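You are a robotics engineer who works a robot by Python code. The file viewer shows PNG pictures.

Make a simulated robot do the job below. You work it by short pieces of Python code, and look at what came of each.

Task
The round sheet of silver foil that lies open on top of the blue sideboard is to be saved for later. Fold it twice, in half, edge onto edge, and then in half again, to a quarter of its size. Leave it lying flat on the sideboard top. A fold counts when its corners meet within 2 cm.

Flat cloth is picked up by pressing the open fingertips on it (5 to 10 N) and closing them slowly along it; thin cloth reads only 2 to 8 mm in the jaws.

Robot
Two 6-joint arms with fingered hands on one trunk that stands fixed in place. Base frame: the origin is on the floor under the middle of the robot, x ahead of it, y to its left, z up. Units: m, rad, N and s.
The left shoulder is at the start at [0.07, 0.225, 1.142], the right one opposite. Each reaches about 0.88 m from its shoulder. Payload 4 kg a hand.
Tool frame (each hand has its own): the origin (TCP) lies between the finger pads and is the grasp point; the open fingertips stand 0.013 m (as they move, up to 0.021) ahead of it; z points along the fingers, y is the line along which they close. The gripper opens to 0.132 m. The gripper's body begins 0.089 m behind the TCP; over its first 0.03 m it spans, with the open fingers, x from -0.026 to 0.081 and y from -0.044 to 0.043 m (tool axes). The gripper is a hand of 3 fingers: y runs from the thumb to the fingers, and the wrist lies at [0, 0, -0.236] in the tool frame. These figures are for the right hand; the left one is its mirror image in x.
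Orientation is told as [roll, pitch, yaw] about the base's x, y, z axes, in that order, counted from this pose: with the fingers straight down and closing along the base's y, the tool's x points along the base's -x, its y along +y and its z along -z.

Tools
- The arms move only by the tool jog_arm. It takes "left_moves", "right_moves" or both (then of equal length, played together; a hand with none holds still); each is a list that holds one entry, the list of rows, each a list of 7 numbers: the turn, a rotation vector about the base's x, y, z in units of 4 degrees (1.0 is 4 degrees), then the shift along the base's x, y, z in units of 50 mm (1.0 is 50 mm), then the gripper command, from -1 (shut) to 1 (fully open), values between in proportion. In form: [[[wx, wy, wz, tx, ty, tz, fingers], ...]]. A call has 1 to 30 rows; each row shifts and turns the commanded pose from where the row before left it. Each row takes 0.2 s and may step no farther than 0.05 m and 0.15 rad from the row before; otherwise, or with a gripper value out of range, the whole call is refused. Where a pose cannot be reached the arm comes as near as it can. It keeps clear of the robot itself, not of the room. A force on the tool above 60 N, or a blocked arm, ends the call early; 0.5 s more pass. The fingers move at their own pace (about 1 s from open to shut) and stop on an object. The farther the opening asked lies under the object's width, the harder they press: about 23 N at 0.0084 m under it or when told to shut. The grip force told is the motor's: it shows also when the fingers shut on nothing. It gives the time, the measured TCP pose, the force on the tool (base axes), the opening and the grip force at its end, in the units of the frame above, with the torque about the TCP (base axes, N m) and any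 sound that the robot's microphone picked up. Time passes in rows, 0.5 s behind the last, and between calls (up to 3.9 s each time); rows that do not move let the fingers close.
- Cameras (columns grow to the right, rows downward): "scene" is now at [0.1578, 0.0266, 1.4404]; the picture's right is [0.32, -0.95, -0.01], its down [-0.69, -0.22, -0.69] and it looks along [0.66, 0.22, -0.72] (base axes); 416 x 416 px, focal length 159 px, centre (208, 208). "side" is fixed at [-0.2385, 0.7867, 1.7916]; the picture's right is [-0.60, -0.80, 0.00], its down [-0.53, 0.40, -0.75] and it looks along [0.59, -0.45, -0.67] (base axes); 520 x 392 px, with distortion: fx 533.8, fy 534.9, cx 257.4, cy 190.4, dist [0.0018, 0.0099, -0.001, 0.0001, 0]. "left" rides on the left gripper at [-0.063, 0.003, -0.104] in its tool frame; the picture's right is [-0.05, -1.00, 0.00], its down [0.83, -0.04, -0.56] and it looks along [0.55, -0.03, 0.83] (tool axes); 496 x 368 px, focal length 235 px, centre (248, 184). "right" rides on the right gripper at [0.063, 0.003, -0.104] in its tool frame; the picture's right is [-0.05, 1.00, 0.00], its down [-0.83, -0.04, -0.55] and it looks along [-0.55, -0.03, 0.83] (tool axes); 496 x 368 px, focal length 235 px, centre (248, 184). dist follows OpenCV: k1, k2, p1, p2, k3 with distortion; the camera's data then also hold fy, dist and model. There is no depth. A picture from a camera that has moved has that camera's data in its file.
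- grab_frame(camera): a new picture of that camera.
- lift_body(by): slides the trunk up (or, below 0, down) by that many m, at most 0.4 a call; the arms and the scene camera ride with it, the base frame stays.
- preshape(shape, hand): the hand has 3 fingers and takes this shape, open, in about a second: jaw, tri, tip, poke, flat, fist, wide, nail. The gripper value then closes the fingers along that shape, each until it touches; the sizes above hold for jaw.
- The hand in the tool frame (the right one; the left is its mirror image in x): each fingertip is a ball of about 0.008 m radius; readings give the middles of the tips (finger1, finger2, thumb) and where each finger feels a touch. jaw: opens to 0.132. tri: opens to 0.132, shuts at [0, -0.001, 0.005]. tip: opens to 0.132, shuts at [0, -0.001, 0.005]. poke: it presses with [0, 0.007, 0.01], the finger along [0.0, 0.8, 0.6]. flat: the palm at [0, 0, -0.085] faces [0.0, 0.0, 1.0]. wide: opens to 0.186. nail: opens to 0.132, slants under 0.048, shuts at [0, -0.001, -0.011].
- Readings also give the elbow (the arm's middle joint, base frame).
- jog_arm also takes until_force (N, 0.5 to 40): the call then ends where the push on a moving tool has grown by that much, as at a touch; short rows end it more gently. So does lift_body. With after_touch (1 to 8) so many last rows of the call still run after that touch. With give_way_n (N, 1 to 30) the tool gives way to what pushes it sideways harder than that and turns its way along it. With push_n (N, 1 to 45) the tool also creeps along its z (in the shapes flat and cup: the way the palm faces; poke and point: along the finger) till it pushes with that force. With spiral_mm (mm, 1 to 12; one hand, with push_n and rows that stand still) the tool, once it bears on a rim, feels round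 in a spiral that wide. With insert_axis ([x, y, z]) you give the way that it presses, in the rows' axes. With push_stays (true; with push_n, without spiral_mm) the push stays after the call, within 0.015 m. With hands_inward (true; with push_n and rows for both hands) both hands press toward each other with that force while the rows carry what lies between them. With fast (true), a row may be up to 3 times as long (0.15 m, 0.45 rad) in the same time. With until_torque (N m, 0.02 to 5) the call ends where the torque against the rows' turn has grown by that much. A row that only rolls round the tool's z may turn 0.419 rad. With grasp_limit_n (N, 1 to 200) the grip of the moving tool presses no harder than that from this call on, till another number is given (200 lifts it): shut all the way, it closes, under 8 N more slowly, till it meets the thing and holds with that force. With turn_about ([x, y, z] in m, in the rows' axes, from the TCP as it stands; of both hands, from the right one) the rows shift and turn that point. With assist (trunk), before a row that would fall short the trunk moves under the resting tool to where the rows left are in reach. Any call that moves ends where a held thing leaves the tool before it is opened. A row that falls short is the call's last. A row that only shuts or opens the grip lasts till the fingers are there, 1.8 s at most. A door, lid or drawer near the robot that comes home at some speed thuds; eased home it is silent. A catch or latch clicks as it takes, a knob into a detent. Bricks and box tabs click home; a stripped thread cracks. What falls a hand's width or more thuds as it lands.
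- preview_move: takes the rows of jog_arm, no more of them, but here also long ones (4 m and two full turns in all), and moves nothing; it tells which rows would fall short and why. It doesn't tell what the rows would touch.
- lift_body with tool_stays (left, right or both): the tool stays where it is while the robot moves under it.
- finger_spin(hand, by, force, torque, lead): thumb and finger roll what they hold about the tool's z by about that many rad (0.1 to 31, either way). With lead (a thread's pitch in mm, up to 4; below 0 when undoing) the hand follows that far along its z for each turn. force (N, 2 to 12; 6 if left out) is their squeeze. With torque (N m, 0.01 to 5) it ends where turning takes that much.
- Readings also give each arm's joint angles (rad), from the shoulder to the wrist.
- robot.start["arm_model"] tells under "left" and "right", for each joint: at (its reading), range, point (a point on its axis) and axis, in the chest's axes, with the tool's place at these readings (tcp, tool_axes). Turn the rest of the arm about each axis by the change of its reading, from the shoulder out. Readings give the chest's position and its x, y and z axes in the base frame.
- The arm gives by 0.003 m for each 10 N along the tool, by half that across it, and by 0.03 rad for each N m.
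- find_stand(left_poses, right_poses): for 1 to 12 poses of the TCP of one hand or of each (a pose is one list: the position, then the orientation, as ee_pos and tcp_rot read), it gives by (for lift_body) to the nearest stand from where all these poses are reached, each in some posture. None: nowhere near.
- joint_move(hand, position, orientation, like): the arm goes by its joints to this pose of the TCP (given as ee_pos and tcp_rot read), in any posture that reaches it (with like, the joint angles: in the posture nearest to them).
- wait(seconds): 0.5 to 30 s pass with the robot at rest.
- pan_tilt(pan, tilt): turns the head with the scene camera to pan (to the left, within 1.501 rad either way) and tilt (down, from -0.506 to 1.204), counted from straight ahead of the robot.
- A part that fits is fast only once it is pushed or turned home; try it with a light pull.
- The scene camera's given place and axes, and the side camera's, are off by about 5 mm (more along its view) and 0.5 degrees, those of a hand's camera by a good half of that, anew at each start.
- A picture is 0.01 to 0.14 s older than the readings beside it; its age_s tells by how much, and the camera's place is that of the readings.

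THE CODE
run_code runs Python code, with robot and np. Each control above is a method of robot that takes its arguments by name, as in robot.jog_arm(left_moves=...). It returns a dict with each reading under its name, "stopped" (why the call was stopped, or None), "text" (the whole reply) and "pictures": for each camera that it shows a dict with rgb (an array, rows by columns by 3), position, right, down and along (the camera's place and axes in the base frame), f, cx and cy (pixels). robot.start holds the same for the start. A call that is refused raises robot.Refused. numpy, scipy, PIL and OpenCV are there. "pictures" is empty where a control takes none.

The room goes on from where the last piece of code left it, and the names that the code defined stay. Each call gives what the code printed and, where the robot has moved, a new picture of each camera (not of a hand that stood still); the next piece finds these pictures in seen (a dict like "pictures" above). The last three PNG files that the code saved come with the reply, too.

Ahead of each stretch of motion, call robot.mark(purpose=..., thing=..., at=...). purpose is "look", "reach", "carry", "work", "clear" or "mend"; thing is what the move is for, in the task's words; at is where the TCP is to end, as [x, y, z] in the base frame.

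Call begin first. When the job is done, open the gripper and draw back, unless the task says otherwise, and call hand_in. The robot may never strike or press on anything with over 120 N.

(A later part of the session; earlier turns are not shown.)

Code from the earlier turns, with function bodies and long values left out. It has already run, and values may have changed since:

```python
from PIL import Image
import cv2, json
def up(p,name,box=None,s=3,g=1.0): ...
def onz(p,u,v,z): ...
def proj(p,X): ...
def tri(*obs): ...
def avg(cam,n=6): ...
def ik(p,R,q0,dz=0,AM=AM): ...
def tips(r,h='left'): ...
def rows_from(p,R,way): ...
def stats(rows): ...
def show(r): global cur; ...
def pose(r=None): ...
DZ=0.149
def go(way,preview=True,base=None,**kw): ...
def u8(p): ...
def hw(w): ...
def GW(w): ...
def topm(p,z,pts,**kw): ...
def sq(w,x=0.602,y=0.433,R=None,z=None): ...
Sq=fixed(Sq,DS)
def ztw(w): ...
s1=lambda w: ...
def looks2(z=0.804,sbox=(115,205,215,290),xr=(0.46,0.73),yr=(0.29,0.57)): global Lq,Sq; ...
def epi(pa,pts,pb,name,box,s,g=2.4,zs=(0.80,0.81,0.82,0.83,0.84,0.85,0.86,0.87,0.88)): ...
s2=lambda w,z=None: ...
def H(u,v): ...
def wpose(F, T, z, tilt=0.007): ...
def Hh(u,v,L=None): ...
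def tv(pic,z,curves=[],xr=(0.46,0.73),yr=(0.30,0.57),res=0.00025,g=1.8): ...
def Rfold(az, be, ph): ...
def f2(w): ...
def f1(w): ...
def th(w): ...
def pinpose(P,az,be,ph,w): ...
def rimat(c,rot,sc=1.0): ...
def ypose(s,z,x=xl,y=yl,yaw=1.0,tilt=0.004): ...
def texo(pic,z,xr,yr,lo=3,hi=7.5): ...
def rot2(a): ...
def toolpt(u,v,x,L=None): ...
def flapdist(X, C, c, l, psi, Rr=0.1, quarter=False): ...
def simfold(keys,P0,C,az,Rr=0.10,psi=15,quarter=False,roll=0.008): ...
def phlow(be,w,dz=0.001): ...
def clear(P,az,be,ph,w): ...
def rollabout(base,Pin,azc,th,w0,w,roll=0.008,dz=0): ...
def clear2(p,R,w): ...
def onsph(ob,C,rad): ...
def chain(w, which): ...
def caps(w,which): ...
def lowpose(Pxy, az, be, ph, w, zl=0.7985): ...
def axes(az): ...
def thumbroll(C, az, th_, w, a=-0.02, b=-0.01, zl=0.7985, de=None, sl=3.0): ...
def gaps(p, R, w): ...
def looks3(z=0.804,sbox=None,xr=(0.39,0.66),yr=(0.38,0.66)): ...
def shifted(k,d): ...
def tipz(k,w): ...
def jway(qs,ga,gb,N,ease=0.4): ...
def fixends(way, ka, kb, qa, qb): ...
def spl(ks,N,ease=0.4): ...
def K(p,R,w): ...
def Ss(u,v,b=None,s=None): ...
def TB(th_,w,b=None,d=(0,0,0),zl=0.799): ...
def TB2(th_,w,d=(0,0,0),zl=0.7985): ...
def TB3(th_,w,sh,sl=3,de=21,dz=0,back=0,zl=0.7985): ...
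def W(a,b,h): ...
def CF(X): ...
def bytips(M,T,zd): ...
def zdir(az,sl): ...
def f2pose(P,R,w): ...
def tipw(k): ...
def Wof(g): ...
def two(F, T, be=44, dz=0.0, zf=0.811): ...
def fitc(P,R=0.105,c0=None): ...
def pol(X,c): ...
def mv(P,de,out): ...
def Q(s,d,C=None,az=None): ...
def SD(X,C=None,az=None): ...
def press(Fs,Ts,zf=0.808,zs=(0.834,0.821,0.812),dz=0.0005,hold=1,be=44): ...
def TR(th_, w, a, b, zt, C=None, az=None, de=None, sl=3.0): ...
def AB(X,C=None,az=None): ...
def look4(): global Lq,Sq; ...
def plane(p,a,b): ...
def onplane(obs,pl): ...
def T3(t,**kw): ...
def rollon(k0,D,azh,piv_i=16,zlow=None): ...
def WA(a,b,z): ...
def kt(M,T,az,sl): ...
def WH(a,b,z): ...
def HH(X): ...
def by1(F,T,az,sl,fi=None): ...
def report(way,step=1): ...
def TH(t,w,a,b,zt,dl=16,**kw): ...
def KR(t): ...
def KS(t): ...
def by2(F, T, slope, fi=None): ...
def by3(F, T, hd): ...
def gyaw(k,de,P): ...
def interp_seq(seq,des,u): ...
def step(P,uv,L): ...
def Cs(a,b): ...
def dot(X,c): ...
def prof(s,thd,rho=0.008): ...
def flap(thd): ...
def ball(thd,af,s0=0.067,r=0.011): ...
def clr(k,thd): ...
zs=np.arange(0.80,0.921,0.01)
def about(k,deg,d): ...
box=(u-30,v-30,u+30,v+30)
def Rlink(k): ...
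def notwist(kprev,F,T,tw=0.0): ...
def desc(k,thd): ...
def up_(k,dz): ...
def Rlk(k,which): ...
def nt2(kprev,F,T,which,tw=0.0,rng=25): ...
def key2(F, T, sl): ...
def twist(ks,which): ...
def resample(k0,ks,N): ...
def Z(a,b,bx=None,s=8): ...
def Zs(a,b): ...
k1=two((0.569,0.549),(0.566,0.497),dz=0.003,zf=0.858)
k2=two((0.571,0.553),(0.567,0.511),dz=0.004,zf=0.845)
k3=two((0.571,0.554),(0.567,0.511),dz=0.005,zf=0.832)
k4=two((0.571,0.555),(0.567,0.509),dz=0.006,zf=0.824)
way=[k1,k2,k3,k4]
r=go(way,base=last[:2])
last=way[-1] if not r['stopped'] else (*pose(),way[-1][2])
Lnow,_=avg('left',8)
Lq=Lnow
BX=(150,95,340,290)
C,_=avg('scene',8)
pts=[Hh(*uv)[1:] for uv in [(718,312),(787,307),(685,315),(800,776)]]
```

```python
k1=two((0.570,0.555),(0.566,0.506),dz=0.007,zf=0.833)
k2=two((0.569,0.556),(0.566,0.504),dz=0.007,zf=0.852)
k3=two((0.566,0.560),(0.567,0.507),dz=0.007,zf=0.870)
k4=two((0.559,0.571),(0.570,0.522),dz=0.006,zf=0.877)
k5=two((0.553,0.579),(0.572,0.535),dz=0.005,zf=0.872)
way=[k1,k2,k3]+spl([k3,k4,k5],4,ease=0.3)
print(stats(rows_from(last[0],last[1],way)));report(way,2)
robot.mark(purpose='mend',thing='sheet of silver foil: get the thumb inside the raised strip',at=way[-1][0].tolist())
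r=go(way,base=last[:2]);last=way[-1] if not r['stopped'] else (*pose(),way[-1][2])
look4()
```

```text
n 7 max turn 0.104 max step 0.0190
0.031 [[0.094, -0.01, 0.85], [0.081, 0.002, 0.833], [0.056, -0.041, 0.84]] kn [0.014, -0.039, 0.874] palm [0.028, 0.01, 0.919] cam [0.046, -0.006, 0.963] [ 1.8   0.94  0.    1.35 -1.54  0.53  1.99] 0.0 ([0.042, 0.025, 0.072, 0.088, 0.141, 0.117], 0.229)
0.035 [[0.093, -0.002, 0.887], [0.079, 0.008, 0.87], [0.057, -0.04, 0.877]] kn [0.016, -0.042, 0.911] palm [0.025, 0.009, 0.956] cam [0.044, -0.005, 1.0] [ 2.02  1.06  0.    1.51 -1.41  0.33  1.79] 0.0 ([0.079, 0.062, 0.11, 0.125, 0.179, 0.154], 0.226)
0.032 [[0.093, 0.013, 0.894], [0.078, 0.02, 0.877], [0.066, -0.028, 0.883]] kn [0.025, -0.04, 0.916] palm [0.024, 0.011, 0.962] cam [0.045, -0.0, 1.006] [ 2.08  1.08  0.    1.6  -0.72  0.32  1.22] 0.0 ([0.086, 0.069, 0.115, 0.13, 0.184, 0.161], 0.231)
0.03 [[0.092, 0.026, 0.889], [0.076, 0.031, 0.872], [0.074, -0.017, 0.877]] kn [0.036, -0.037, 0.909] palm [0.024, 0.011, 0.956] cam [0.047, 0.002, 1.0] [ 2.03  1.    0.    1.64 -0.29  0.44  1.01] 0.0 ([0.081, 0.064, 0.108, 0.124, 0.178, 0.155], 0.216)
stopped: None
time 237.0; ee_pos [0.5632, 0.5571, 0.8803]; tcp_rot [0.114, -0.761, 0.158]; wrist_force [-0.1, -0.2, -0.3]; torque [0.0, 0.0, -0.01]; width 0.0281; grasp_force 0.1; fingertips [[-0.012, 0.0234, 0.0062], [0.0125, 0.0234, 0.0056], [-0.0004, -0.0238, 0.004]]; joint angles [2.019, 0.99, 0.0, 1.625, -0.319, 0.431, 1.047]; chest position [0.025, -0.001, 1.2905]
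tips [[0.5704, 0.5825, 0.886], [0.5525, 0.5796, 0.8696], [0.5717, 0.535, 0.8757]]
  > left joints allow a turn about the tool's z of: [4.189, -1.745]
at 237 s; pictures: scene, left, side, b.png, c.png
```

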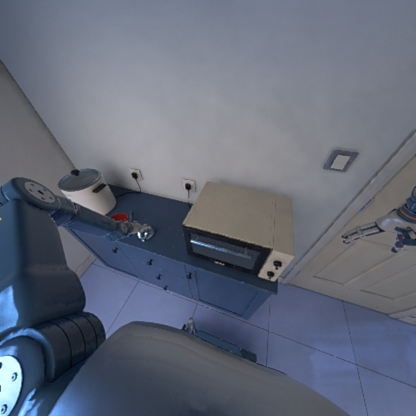

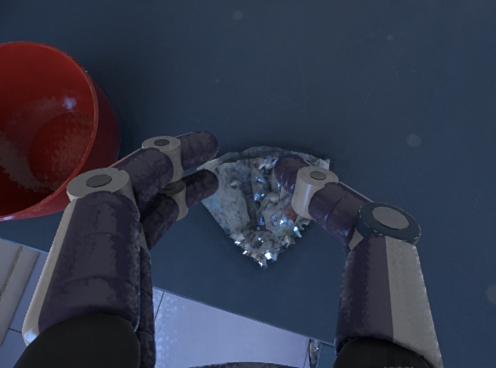

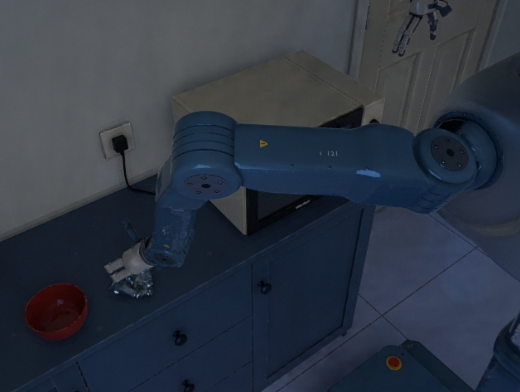

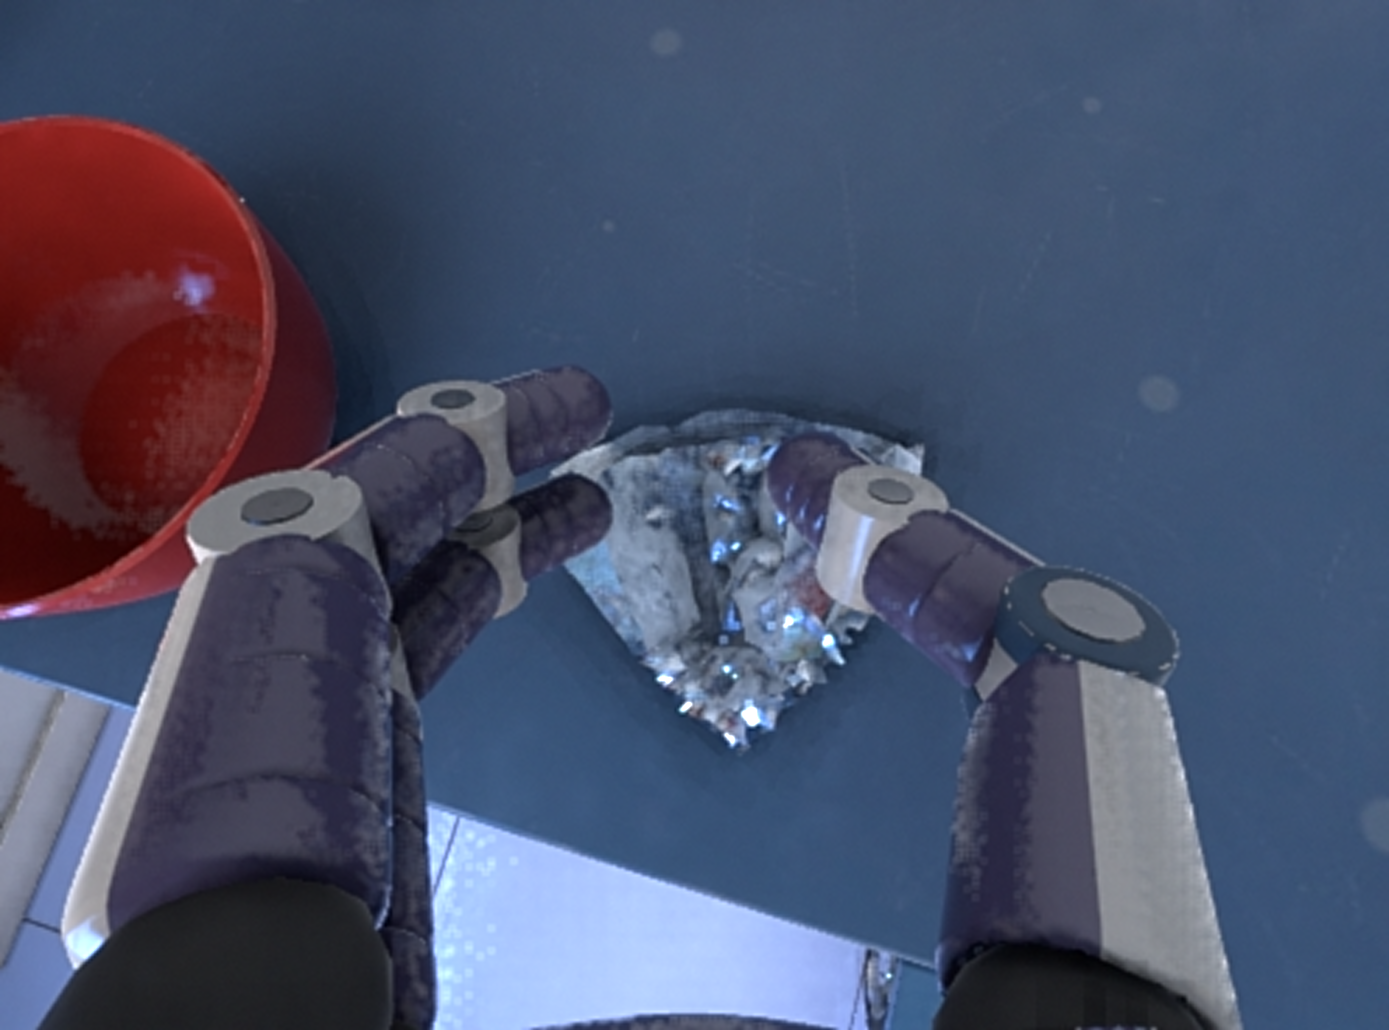

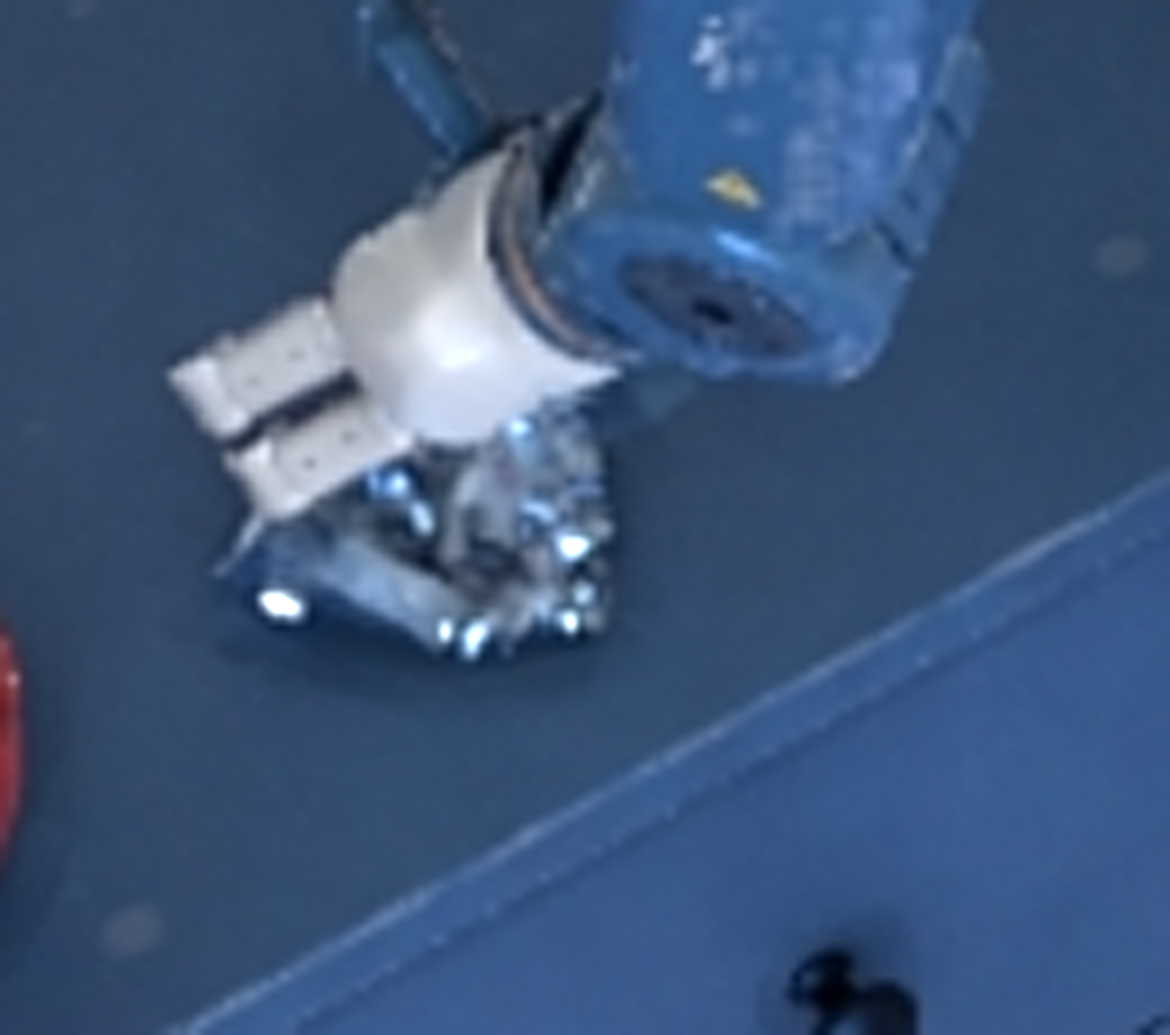

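```python
Lq,_=avg('left',8)
print(Lq['position'])
for nm,uv in [('near',(923,445)),('apex',(740,752)),('cr',(565,565)),('cr',(645,660)),('b2',(865,622)),('brim',(735,410)),('rim',(600,450)),('e4',(825,640))]:
    print(nm,uv,[onz(*Hh(*uv),z).round(4).tolist() for z in (0.808,0.825,0.84,0.855)])
for a,b in [((923,445),(787,307)),((740,752),(800,776)),((645,660),(620,742))]:
    X,e=tri(Hh(*a),Hh(*b,L=Lnow));print(a,X.round(4),np.round(e,4))
print('crease front',[onz(*Ss(220,572),z).round(4).tolist() for z in (0.81,0.82,0.83,0.84)])
# bowl rim
rim=[onz(*Hh(*uv),0.87) for uv in [(70,118),(200,165),(270,290),(240,450),(130,570),(10,610)]];print(np.round(rim,3),fitc(rim,R=0.07,c0=[0.55,0.72]))
BX=(185,130,345,280);up(Lq,'b.png',box=BX,s=8,g=2.0)
im=np.array(Image.open('b.png'))
for (x,y),c in (((0.572,0.535),(255,0,0)),((0.553,0.579),(0,255,0))):
    for z in (0.81,0.82,0.83):
        a,b=(proj(Lq,np.array([[x,y,z]]))[0]+.5-BX[:2])*8;cv2.circle(im,(int(a),int(b)),6,c,-1)
Image.fromarray(im).save('b.png')
def bowlgap(k):
    w=Wof(k[2]);out=[]
    for F_ in (caps(w,'f1'),caps(w,'f2'),np.array([[x,y,z,0] for x in (-0.03,0.027) for y in (-0.044,0.044) for z in np.linspace(-0.089,-0.14,6)])):
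        X=k[0]+F_[:,:3]@k[1].T;dr=np.maximum(np.linalg.norm(X[:,:2]-[0.55,0.72],axis=1)-0.072,0);dz=np.maximum(X[:,2]-0.872,0);out.append((np.hypot(dr,dz)-F_[:,3]).min())
    return round(float(min(out)),3)
print(bowlgap(last),bowlgap(two((0.550,0.584),(0.575,0.505),zf=0.805)))
```

```text
[0.5383 0.5428 0.9973]
near (923, 445) [[0.6069, 0.5016, 0.808], [0.6007, 0.5053, 0.825], [0.5953, 0.5086, 0.84], [0.5898, 0.5118, 0.855]]
apex (740, 752) [[0.5089, 0.5309, 0.808], [0.5115, 0.532, 0.825], [0.5139, 0.5329, 0.84], [0.5162, 0.5339, 0.855]]
cr (565, 565) [[0.545, 0.5933, 0.808], [0.5444, 0.5887, 0.825], [0.5439, 0.5847, 0.84], [0.5434, 0.5807, 0.855]]
cr (645, 660) [[0.5254, 0.5631, 0.808], [0.5266, 0.5612, 0.825], [0.5276, 0.5596, 0.84], [0.5286, 0.558, 0.855]]
b2 (865, 622) [[0.5523, 0.5062, 0.808], [0.551, 0.5095, 0.825], [0.5499, 0.5124, 0.84], [0.5488, 0.5153, 0.855]]
brim (735, 410) [[0.6033, 0.5577, 0.808], [0.5974, 0.5563, 0.825], [0.5923, 0.5552, 0.84], [0.5871, 0.554, 0.855]]
rim (600, 450) [[0.5809, 0.5936, 0.808], [0.577, 0.589, 0.825], [0.5737, 0.585, 0.84], [0.5703, 0.581, 0.855]]
e4 (825, 640) [[0.5445, 0.5158, 0.808], [0.5439, 0.5182, 0.825], [0.5434, 0.5204, 0.84], [0.5429, 0.5225, 0.855]]
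(923, 445) [0.5926 0.509  0.8471] [0.0011 0.0011]
(740, 752) [0.5119 0.5274 0.8219] [0.0044 0.0044]
(645, 660) [0.5204 0.5666 0.7599] [0.0024 0.0024]
crease front [[0.5814, 0.5993, 0.81], [0.5732, 0.6012, 0.82], [0.5649, 0.6032, 0.83], [0.5566, 0.6051, 0.84]]
[[0.611 0.721 0.87 ]
 [0.607 0.685 0.87 ]
 [0.583 0.657 0.87 ]
 [0.548 0.65  0.87 ]
 [0.518 0.662 0.87 ]
 [0.504 0.683 0.87 ]] (array([0.54977649, 0.72355454]), array([-0.0082, -0.0007,  0.004 ,  0.0039, -0.0009, -0.009 ]))
0.051 0.047
at 237 s; pictures: b.png
```

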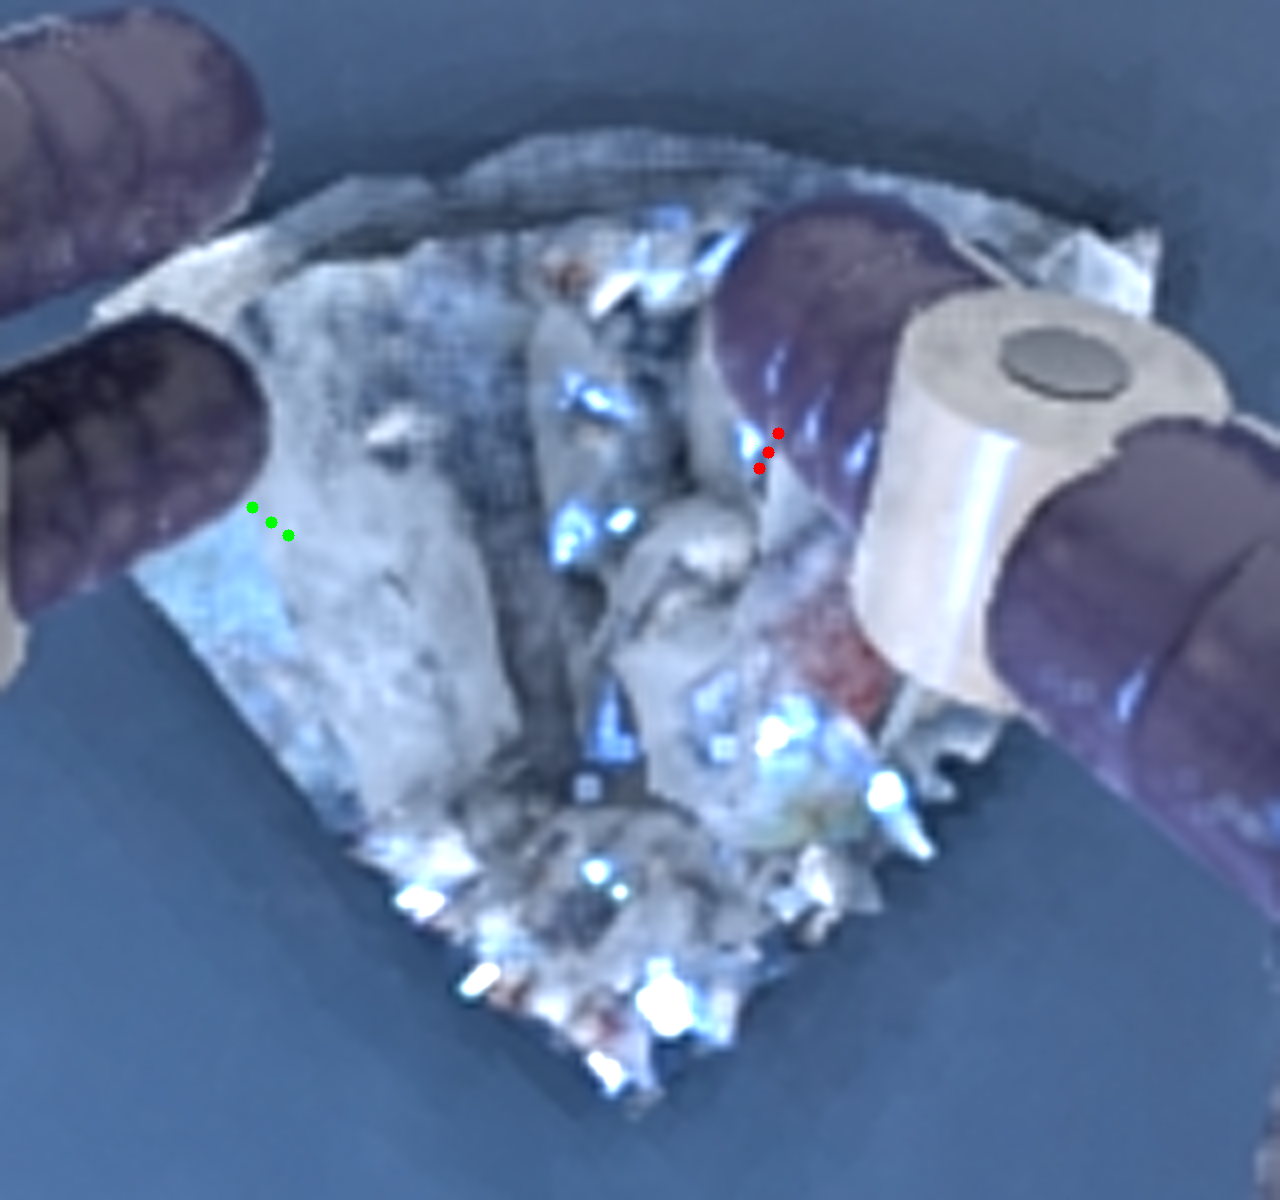

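```python
Oh=np.array([0.,0.]);azh=0.0   # world coordinates from here on
def dsc(k):
    w=Wof(k[2]);z=k[1][:,2];ch=chain(w,'t');q,e=ik(k[0],k[1],np.array(cur['left_joint angles']),DZ)
    print(np.array(tipw(k)).round(3).tolist(),'w',round(w,3),'az',round(np.degrees(np.arctan2(z[1],z[0]))),'sl',round(np.degrees(np.arcsin(-z[2]))),'tkn',(k[0]+k[1]@ch[1,:3]).round(3),'fkn',(k[0]+k[1]@chain(w,'f2')[1,:3]).round(3),q.round(2),round(e,4),bowlgap(k))
Fp=(0.555,0.581)
D_=[key2((*Fp,zf),(0.573,0.537,zt),sl) for zf,zt,sl in ((0.853,0.862,45),(0.836,0.848,46),(0.822,0.838,47),(0.812,0.832,48),(0.805,0.828,48))]
ks=list(D_)
for T_ in ((0.576,0.528,0.824),(0.579,0.519,0.820),(0.582,0.510,0.816)):
    ks.append(nt2(ks[-1],(*Fp,0.805),T_,'f2',tw=1.5))
for k in ks: dsc(k)
print(twist(ks,'f2'),stats(rows_from(last[0],last[1],ks)))
```

```text
[[0.572, 0.585, 0.87], [0.555, 0.581, 0.853], [0.573, 0.537, 0.862]] w 0.03 az 13 sl 45 tkn [0.564 0.521 0.874] fkn [0.539 0.593 0.866] [ 1.94  0.98  0.    1.56 -0.62  0.44  1.41] 0.0 0.042
[[0.572, 0.586, 0.853], [0.555, 0.581, 0.836], [0.573, 0.537, 0.848]] w 0.031 az 9 sl 46 tkn [0.564 0.522 0.861] fkn [0.539 0.594 0.848] [ 1.87  0.95  0.    1.48 -0.85  0.43  1.72] 0.0 0.035
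[[0.572, 0.587, 0.838], [0.555, 0.581, 0.822], [0.573, 0.537, 0.838]] w 0.032 az 3 sl 47 tkn [0.564 0.524 0.852] fkn [0.54  0.595 0.833] [ 1.8   0.93  0.    1.39 -1.14  0.45  2.09] 0.0 0.028
[[0.572, 0.588, 0.827], [0.555, 0.581, 0.812], [0.573, 0.537, 0.832]] w 0.033 az -4 sl 48 tkn [0.564 0.525 0.848] fkn [0.54  0.596 0.822] [ 1.74  0.92  0.    1.3  -1.43  0.49  2.45] 0.0 0.024
[[0.572, 0.589, 0.819], [0.555, 0.581, 0.805], [0.573, 0.537, 0.828]] w 0.034 az -8 sl 48 tkn [0.564 0.526 0.845] fkn [0.54  0.597 0.814] [ 1.69  0.9   0.    1.23 -1.56  0.55  2.64] 0.0 0.021
[[0.573, 0.588, 0.819], [0.555, 0.581, 0.805], [0.576, 0.528, 0.824]] w 0.042 az -2 sl 52 tkn [0.568 0.517 0.84 ] fkn [0.541 0.595 0.817] [ 1.74  0.88  0.    1.29 -1.47  0.4   2.51] 0.0 0.027
[[0.574, 0.587, 0.818], [0.555, 0.581, 0.805], [0.579, 0.519, 0.82]] w 0.05 az 3 sl 56 tkn [0.571 0.507 0.837] fkn [0.541 0.593 0.82 ] [ 1.77  0.84  0.    1.32 -1.4   0.28  2.42] 0.0 0.033
[[0.575, 0.586, 0.816], [0.555, 0.581, 0.805], [0.582, 0.51, 0.816]] w 0.059 az 7 sl 61 tkn [0.575 0.499 0.833] fkn [0.543 0.592 0.822] [ 1.78  0.79  0.    1.31 -1.58  0.17  2.62] 0.0 0.038
[-0.1 -0.3 -0.8 -1.   0.5  2.   3.5] n 8 max turn 0.115 max step 0.0173
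at 237 s; pictures: none, as the robot has not moved
```

```python
D_=[key2((*Fp,zf),(0.573,0.538,zt),sl) for zf,zt,sl in ((0.853,0.861,43),(0.836,0.846,42),(0.822,0.835,42),(0.812,0.828,42),(0.8055,0.824,42))]
ks=list(D_)
for T_ in ((0.576,0.529,0.822),(0.579,0.520,0.820),(0.582,0.511,0.817)):
    ks.append(nt2(ks[-1],(*Fp,0.8055),T_,'f2',tw=3.0))
for k in ks: dsc(k)
print(twist(ks,'f2'),stats(rows_from(last[0],last[1],ks)))
way=ks
robot.mark(purpose='work',thing='sheet of silver foil: smooth the flap outward',at=way[-1][0].tolist())
r=go(way,base=last[:2]);last=way[-1] if not r['stopped'] else (*pose(),way[-1][2])
look4()
```

```text
[[0.571, 0.584, 0.871], [0.555, 0.581, 0.853], [0.573, 0.538, 0.861]] w 0.029 az 15 sl 43 tkn [0.564 0.522 0.872] fkn [0.539 0.593 0.866] [ 1.92  0.97  0.    1.57 -0.56  0.51  1.35] 0.0 0.044
[[0.571, 0.585, 0.854], [0.555, 0.581, 0.836], [0.573, 0.538, 0.846]] w 0.029 az 13 sl 42 tkn [0.564 0.522 0.857] fkn [0.538 0.593 0.848] [ 1.83  0.93  0.    1.52 -0.67  0.57  1.54] 0.0 0.038
[[0.57, 0.586, 0.84], [0.555, 0.581, 0.822], [0.573, 0.538, 0.835]] w 0.03 az 10 sl 42 tkn [0.564 0.523 0.847] fkn [0.538 0.594 0.833] [ 1.76  0.91  0.    1.46 -0.81  0.59  1.76] 0.0 0.034
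[[0.57, 0.587, 0.83], [0.555, 0.581, 0.812], [0.573, 0.538, 0.828]] w 0.031 az 6 sl 42 tkn [0.564 0.524 0.841] fkn [0.538 0.594 0.822] [ 1.71  0.89  0.    1.4  -0.93  0.6   1.95] 0.0 0.031
[[0.57, 0.588, 0.823], [0.555, 0.581, 0.805], [0.573, 0.538, 0.824]] w 0.032 az 4 sl 42 tkn [0.563 0.525 0.838] fkn [0.538 0.595 0.815] [ 1.68  0.89  0.    1.35 -1.03  0.62  2.09] 0.0 0.029
[[0.57, 0.587, 0.823], [0.555, 0.581, 0.805], [0.576, 0.529, 0.822]] w 0.04 az 8 sl 42 tkn [0.566 0.515 0.836] fkn [0.538 0.593 0.816] [ 1.7   0.86  0.    1.4  -0.86  0.61  1.91] 0.0 0.035
[[0.57, 0.586, 0.823], [0.555, 0.581, 0.805], [0.579, 0.52, 0.82]] w 0.049 az 11 sl 42 tkn [0.568 0.506 0.833] fkn [0.537 0.591 0.817] [ 1.69  0.83  0.    1.44 -0.71  0.64  1.77] 0.0 0.041
[[0.57, 0.586, 0.824], [0.555, 0.581, 0.805], [0.582, 0.511, 0.817]] w 0.058 az 15 sl 39 tkn [0.571 0.497 0.829] fkn [0.537 0.589 0.818] [ 1.67  0.79  0.    1.47 -0.57  0.72  1.65] 0.0 0.045
[0.3 0.4 0.4 0.5 3.5 6.5 9.5] n 8 max turn 0.076 max step 0.0177
stopped: None
time 239.0; ee_pos [0.5693, 0.5429, 0.8207]; tcp_rot [-0.022, -0.889, 0.29]; wrist_force [0.2, -3.7, 10.6]; torque [0.28, 0.11, 0.04]; width 0.0582; grasp_force 0.0; fingertips [[-0.0118, 0.0369, 0.0055], [0.0115, 0.0372, 0.004], [0.0002, -0.0375, 0.0045]]; joint angles [1.663, 0.784, 0.0, 1.461, -0.565, 0.721, 1.646]; chest position [0.0238, -0.0026, 1.2916]
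tips [[0.5706, 0.5817, 0.8259], [0.5553, 0.5775, 0.8087], [0.5827, 0.5077, 0.8182]]
  > left_touch: [-, [0.0158, 0.0367, 0.0134], -]
  > left joints allow a turn about the tool's z of: [4.712, -1.222]
at 239 s; pictures: scene, left, side, b.png, c.png
```

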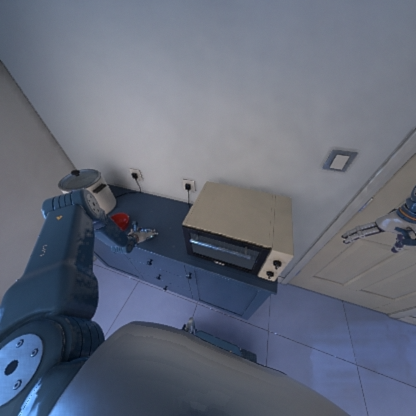

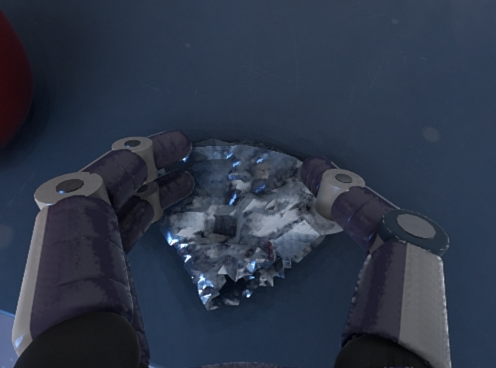

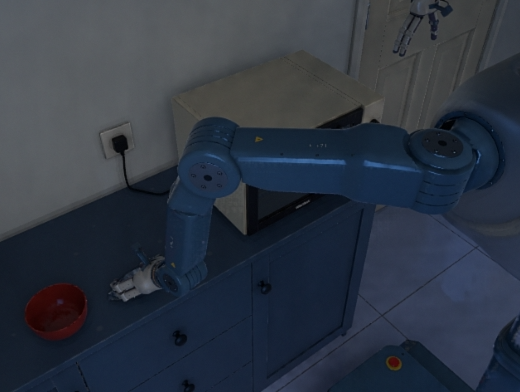

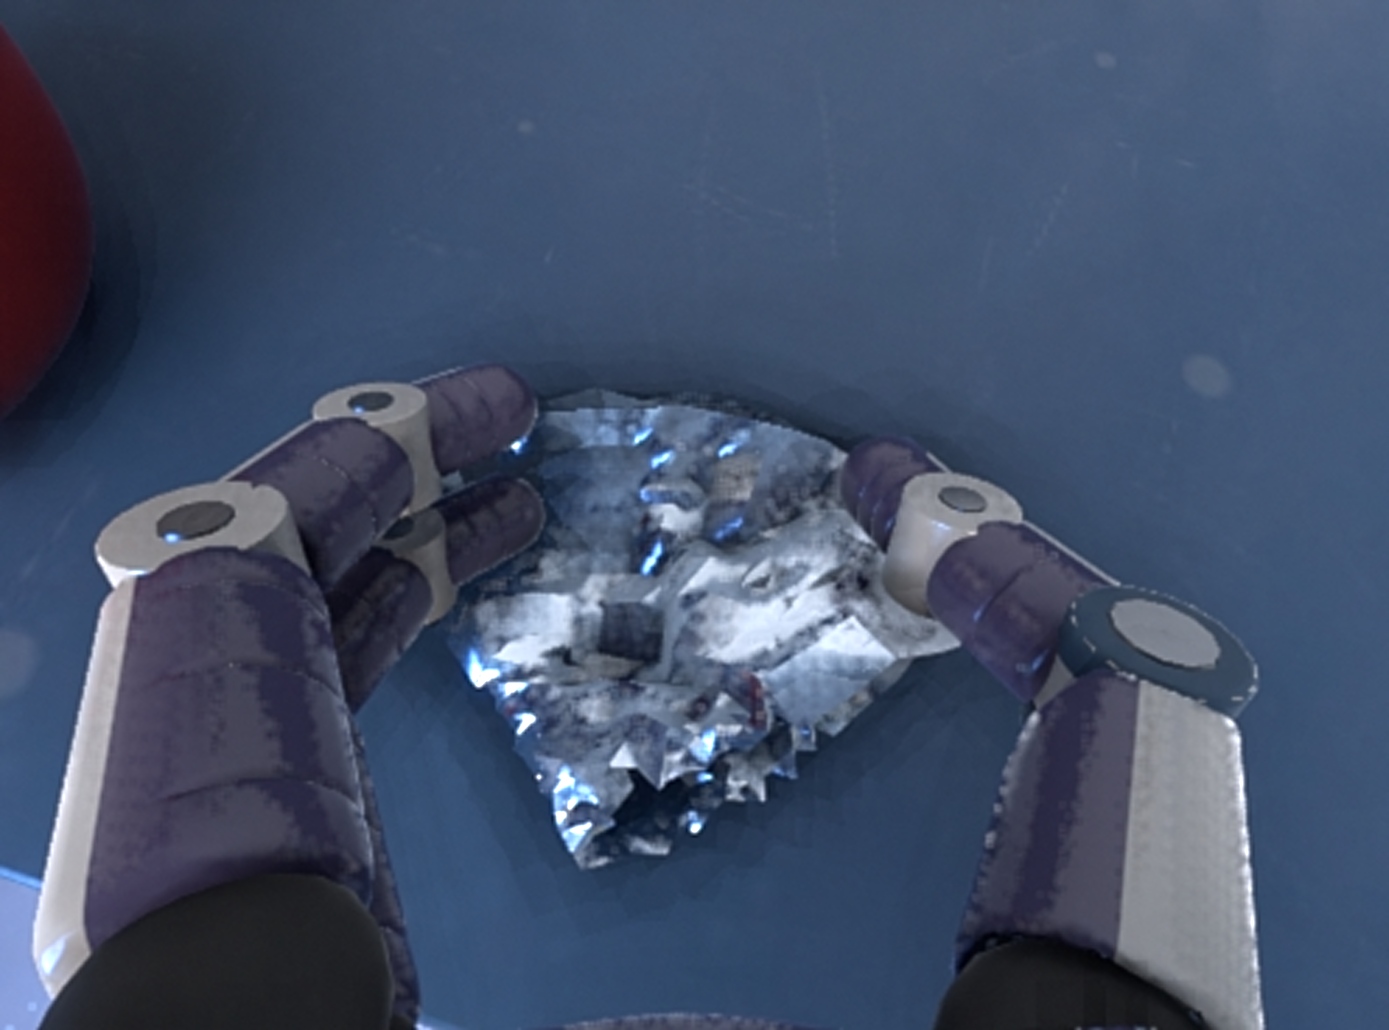

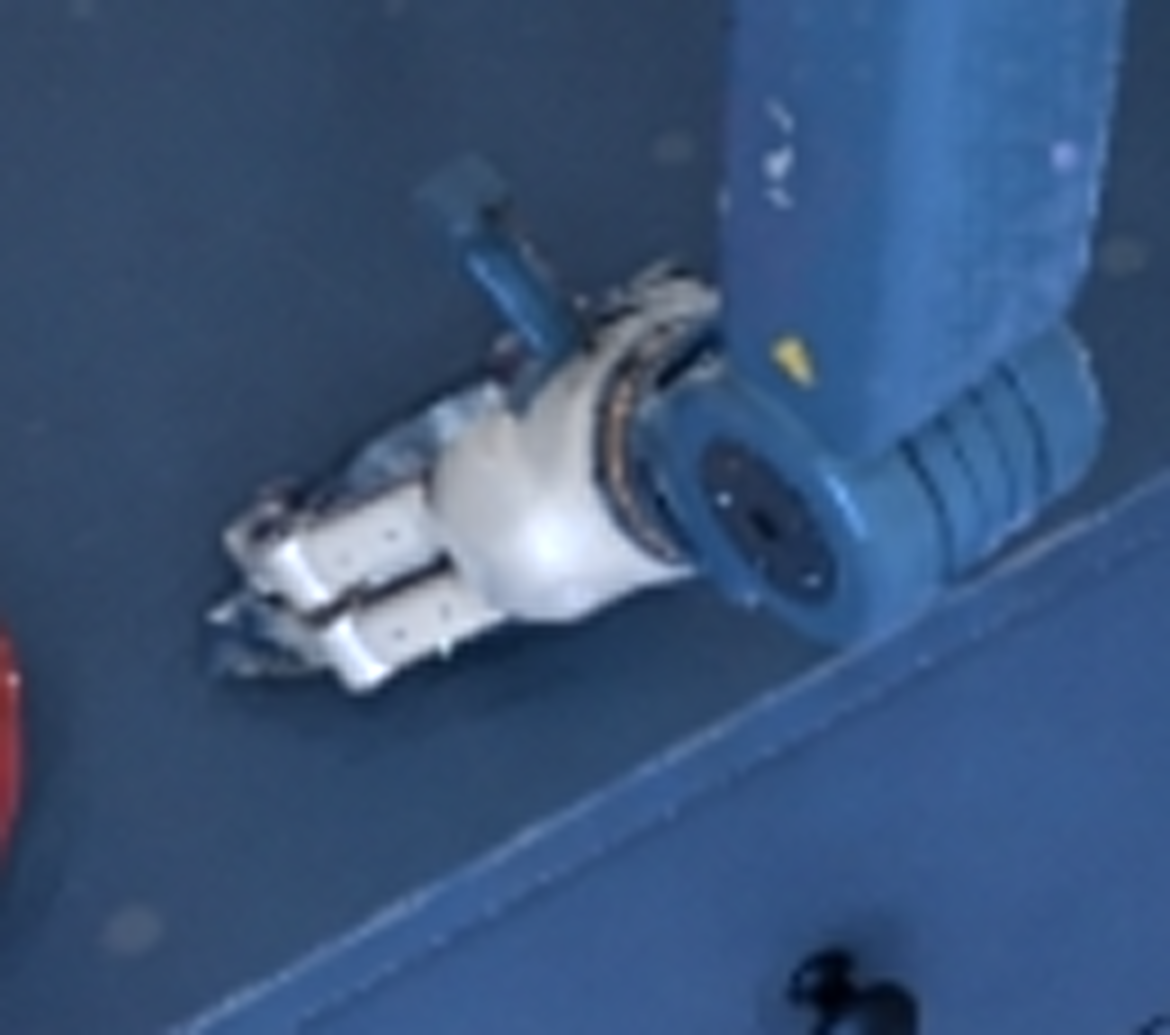

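```python
Lq,_=avg('left',8)
print(Lq['position'])
for nm,uv in [('apex',(585,868)),('cr',(450,640)),('cr',(515,748)),('rim',(600,408)),('brim',(600,388)),('rim',(700,408)),('rim',(835,445)),('edge',(958,648)),('edge',(910,660)),('edge',(835,735)),('bedge',(765,800)),('fedge',(660,785))]:
    print(nm,uv,[onz(*Hh(*uv),z).round(4).tolist() for z in (0.808,0.82,0.835)])
BX=(145,125,375,320);up(Lq,'b.png',box=BX,s=6,g=1.7)
C,_=avg('scene',8)
im=np.clip(cv2.resize(np.asarray(C['rgb'])[box[1]:box[3],box[0]:box[2]],None,fx=16,fy=16,interpolation=cv2.INTER_CUBIC)*1.6,0,255).astype(np.uint8)
dot(np.array(tips(cur)),(255,0,0))
dot(np.array([onz(*Hh(*uv),0.81) for uv in [(585,868),(600,388),(700,408),(835,445),(958,648),(835,735)]]),(0,255,0))
Image.fromarray(im).save('d.png')
```

```text
[0.528  0.5365 0.9365]
apex (585, 868) [[0.5007, 0.5409, 0.808], [0.5032, 0.5405, 0.82], [0.5064, 0.54, 0.835]]
cr (450, 640) [[0.5298, 0.5788, 0.808], [0.5296, 0.5748, 0.82], [0.5294, 0.5699, 0.835]]
cr (515, 748) [[0.5154, 0.5599, 0.808], [0.5166, 0.5577, 0.82], [0.5181, 0.555, 0.835]]
rim (600, 408) [[0.5846, 0.5686, 0.808], [0.5793, 0.5656, 0.82], [0.5727, 0.5618, 0.835]]
brim (600, 388) [[0.5891, 0.5702, 0.808], [0.5834, 0.5671, 0.82], [0.5762, 0.5631, 0.835]]
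rim (700, 408) [[0.5916, 0.5483, 0.808], [0.5856, 0.5472, 0.82], [0.5782, 0.5458, 0.835]]
rim (835, 445) [[0.5927, 0.5183, 0.808], [0.5866, 0.52, 0.82], [0.5791, 0.5221, 0.835]]
edge (958, 648) [[0.5584, 0.4847, 0.808], [0.5556, 0.4895, 0.82], [0.552, 0.4955, 0.835]]
edge (910, 660) [[0.5532, 0.4933, 0.808], [0.5509, 0.4974, 0.82], [0.5479, 0.5024, 0.835]]
edge (835, 735) [[0.5353, 0.5041, 0.808], [0.5346, 0.5072, 0.82], [0.5337, 0.5109, 0.835]]
bedge (765, 800) [[0.5205, 0.5137, 0.808], [0.5212, 0.5159, 0.82], [0.5221, 0.5185, 0.835]]
fedge (660, 785) [[0.5173, 0.5327, 0.808], [0.5183, 0.5331, 0.82], [0.5195, 0.5335, 0.835]]
at 239 s; pictures: b.png, d.png
```

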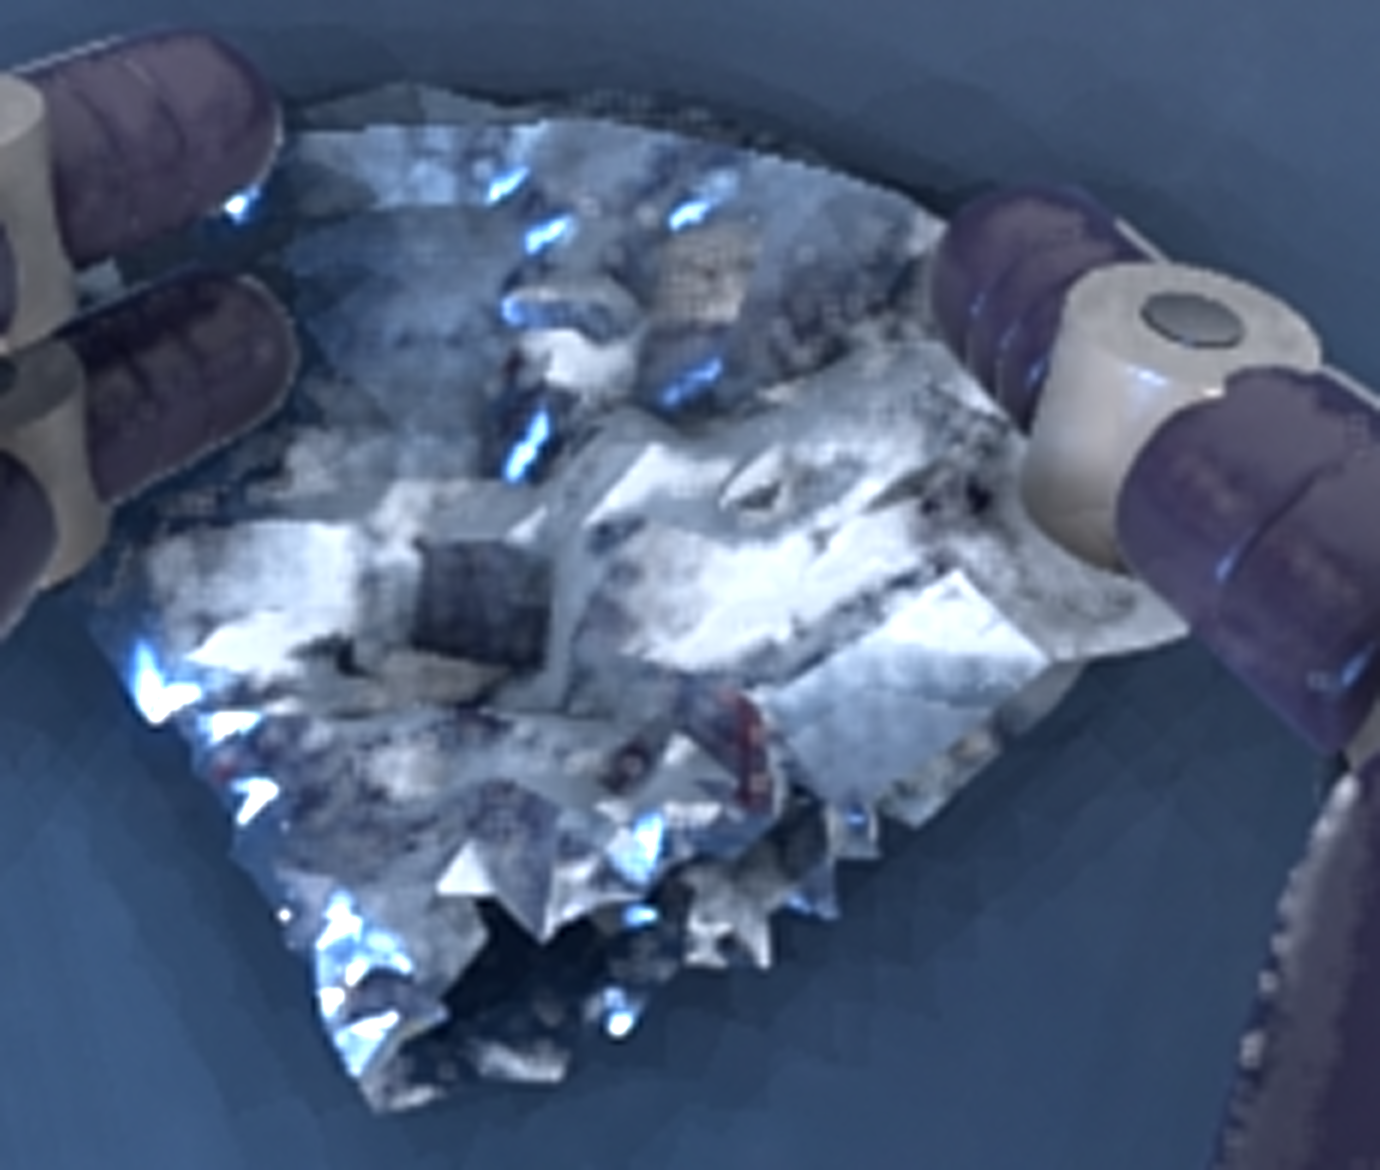

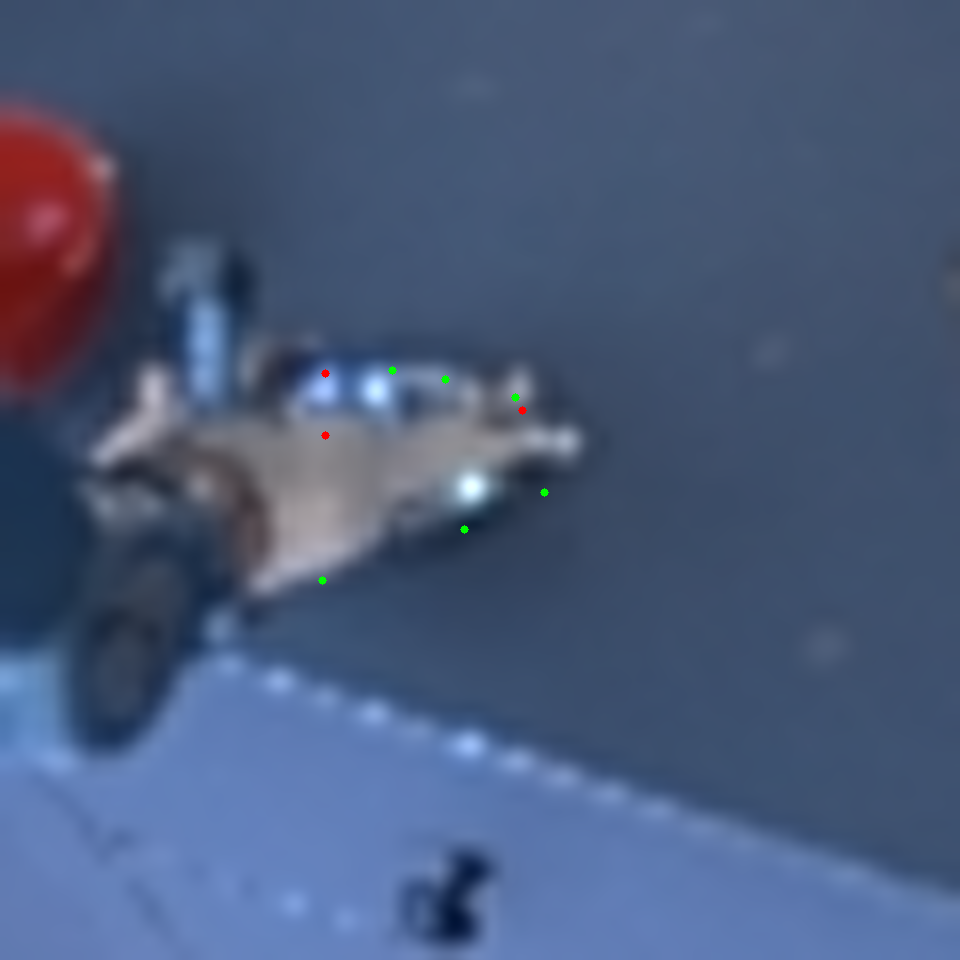

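```python
ks=[nt2(last,(*Fp,0.8065),(0.582,0.508,0.811),'f2',tw=0.5)];ks.append(nt2(ks[-1],(*Fp,0.8065),(0.582,0.506,0.806),'f2',tw=0.5));ks.append(ks[-1])
kb=ks[-1];ks+=[up_(kb,0.008),up_(kb,0.026),up_(kb,0.046)]
kH=two((0.545,0.580),(0.572,0.470),dz=0.0,zf=0.872)
ks+=spl([ks[-1],kH],3,ease=0.3)
for k in ks: dsc(k)
print(stats(rows_from(last[0],last[1],ks)))
way=ks
robot.mark(purpose='work',thing='sheet of silver foil: press the flap flat',at=kb[0].tolist())
r=go(way,base=last[:2]);last=way[-1] if not r['stopped'] else (*pose(),way[-1][2])
look4()
```

```text
[[0.57, 0.584, 0.825], [0.555, 0.581, 0.806], [0.582, 0.508, 0.811]] w 0.06 az 18 sl 41 tkn [0.571 0.494 0.823] fkn [0.537 0.588 0.821] [ 1.68  0.76  0.    1.48 -0.46  0.7   1.5 ] 0.0 0.048
[[0.572, 0.583, 0.823], [0.555, 0.581, 0.807], [0.582, 0.506, 0.806]] w 0.062 az 21 sl 46 tkn [0.572 0.492 0.819] fkn [0.539 0.587 0.823] [ 1.72  0.75  0.    1.48 -0.36  0.57  1.38] 0.0 0.05
[[0.572, 0.583, 0.823], [0.555, 0.581, 0.807], [0.582, 0.506, 0.806]] w 0.062 az 21 sl 46 tkn [0.572 0.492 0.819] fkn [0.539 0.587 0.823] [ 1.72  0.75  0.    1.48 -0.36  0.57  1.38] 0.0 0.05
[[0.572, 0.583, 0.831], [0.555, 0.581, 0.815], [0.582, 0.506, 0.814]] w 0.062 az 21 sl 46 tkn [0.572 0.492 0.827] fkn [0.539 0.587 0.831] [ 1.75  0.77  0.    1.5  -0.35  0.56  1.34] 0.0 0.05
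[[0.572, 0.583, 0.849], [0.555, 0.581, 0.833], [0.582, 0.506, 0.832]] w 0.062 az 21 sl 46 tkn [0.572 0.492 0.845] fkn [0.539 0.587 0.849] [ 1.83  0.81  0.    1.56 -0.32  0.54  1.25] 0.0 0.05
[[0.572, 0.583, 0.869], [0.555, 0.581, 0.853], [0.582, 0.506, 0.852]] w 0.062 az 21 sl 46 tkn [0.572 0.492 0.865] fkn [0.539 0.587 0.869] [ 1.92  0.86  0.    1.61 -0.27  0.52  1.12] 0.0 0.051
[[0.569, 0.583, 0.875], [0.552, 0.581, 0.859], [0.579, 0.495, 0.858]] w 0.072 az 19 sl 46 tkn [0.567 0.484 0.872] fkn [0.535 0.584 0.875] [ 1.95  0.9   0.    1.64 -0.3   0.51  1.1 ] 0.0 0.055
[[0.565, 0.582, 0.883], [0.548, 0.58, 0.866], [0.575, 0.481, 0.866]] w 0.085 az 17 sl 46 tkn [0.561 0.474 0.881] fkn [0.532 0.581 0.883] [ 2.    0.95  0.    1.68 -0.32  0.49  1.05] 0.0 0.059
[[0.562, 0.582, 0.889], [0.545, 0.58, 0.872], [0.572, 0.47, 0.872]] w 0.096 az 15 sl 46 tkn [0.557 0.466 0.888] fkn [0.529 0.578 0.889] [ 2.04  0.99  0.    1.71 -0.34  0.48  1.01] 0.0 0.06
n 9 max turn 0.109 max step 0.0200
stopped: None
time 241.3; ee_pos [0.5591, 0.5252, 0.8768]; tcp_rot [0.105, -0.762, 0.092]; wrist_force [0.8, 0.5, -0.3]; torque [0.02, 0.03, -0.01]; width 0.0919; grasp_force 0.1; fingertips [[-0.012, 0.0548, 0.0044], [0.0126, 0.0559, 0.0055], [-0.0005, -0.0559, 0.0034]]; joint angles [2.026, 0.981, 0.0, 1.693, -0.365, 0.468, 1.038]; chest position [0.024, -0.0, 1.2919]
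tips [[0.5618, 0.5806, 0.8861], [0.5446, 0.5803, 0.8684], [0.5709, 0.4708, 0.8705]]
  > left joints allow a turn about the tool's z of: [4.189, -1.745]
at 241 s; pictures: scene, left, side, b.png, c.png
```

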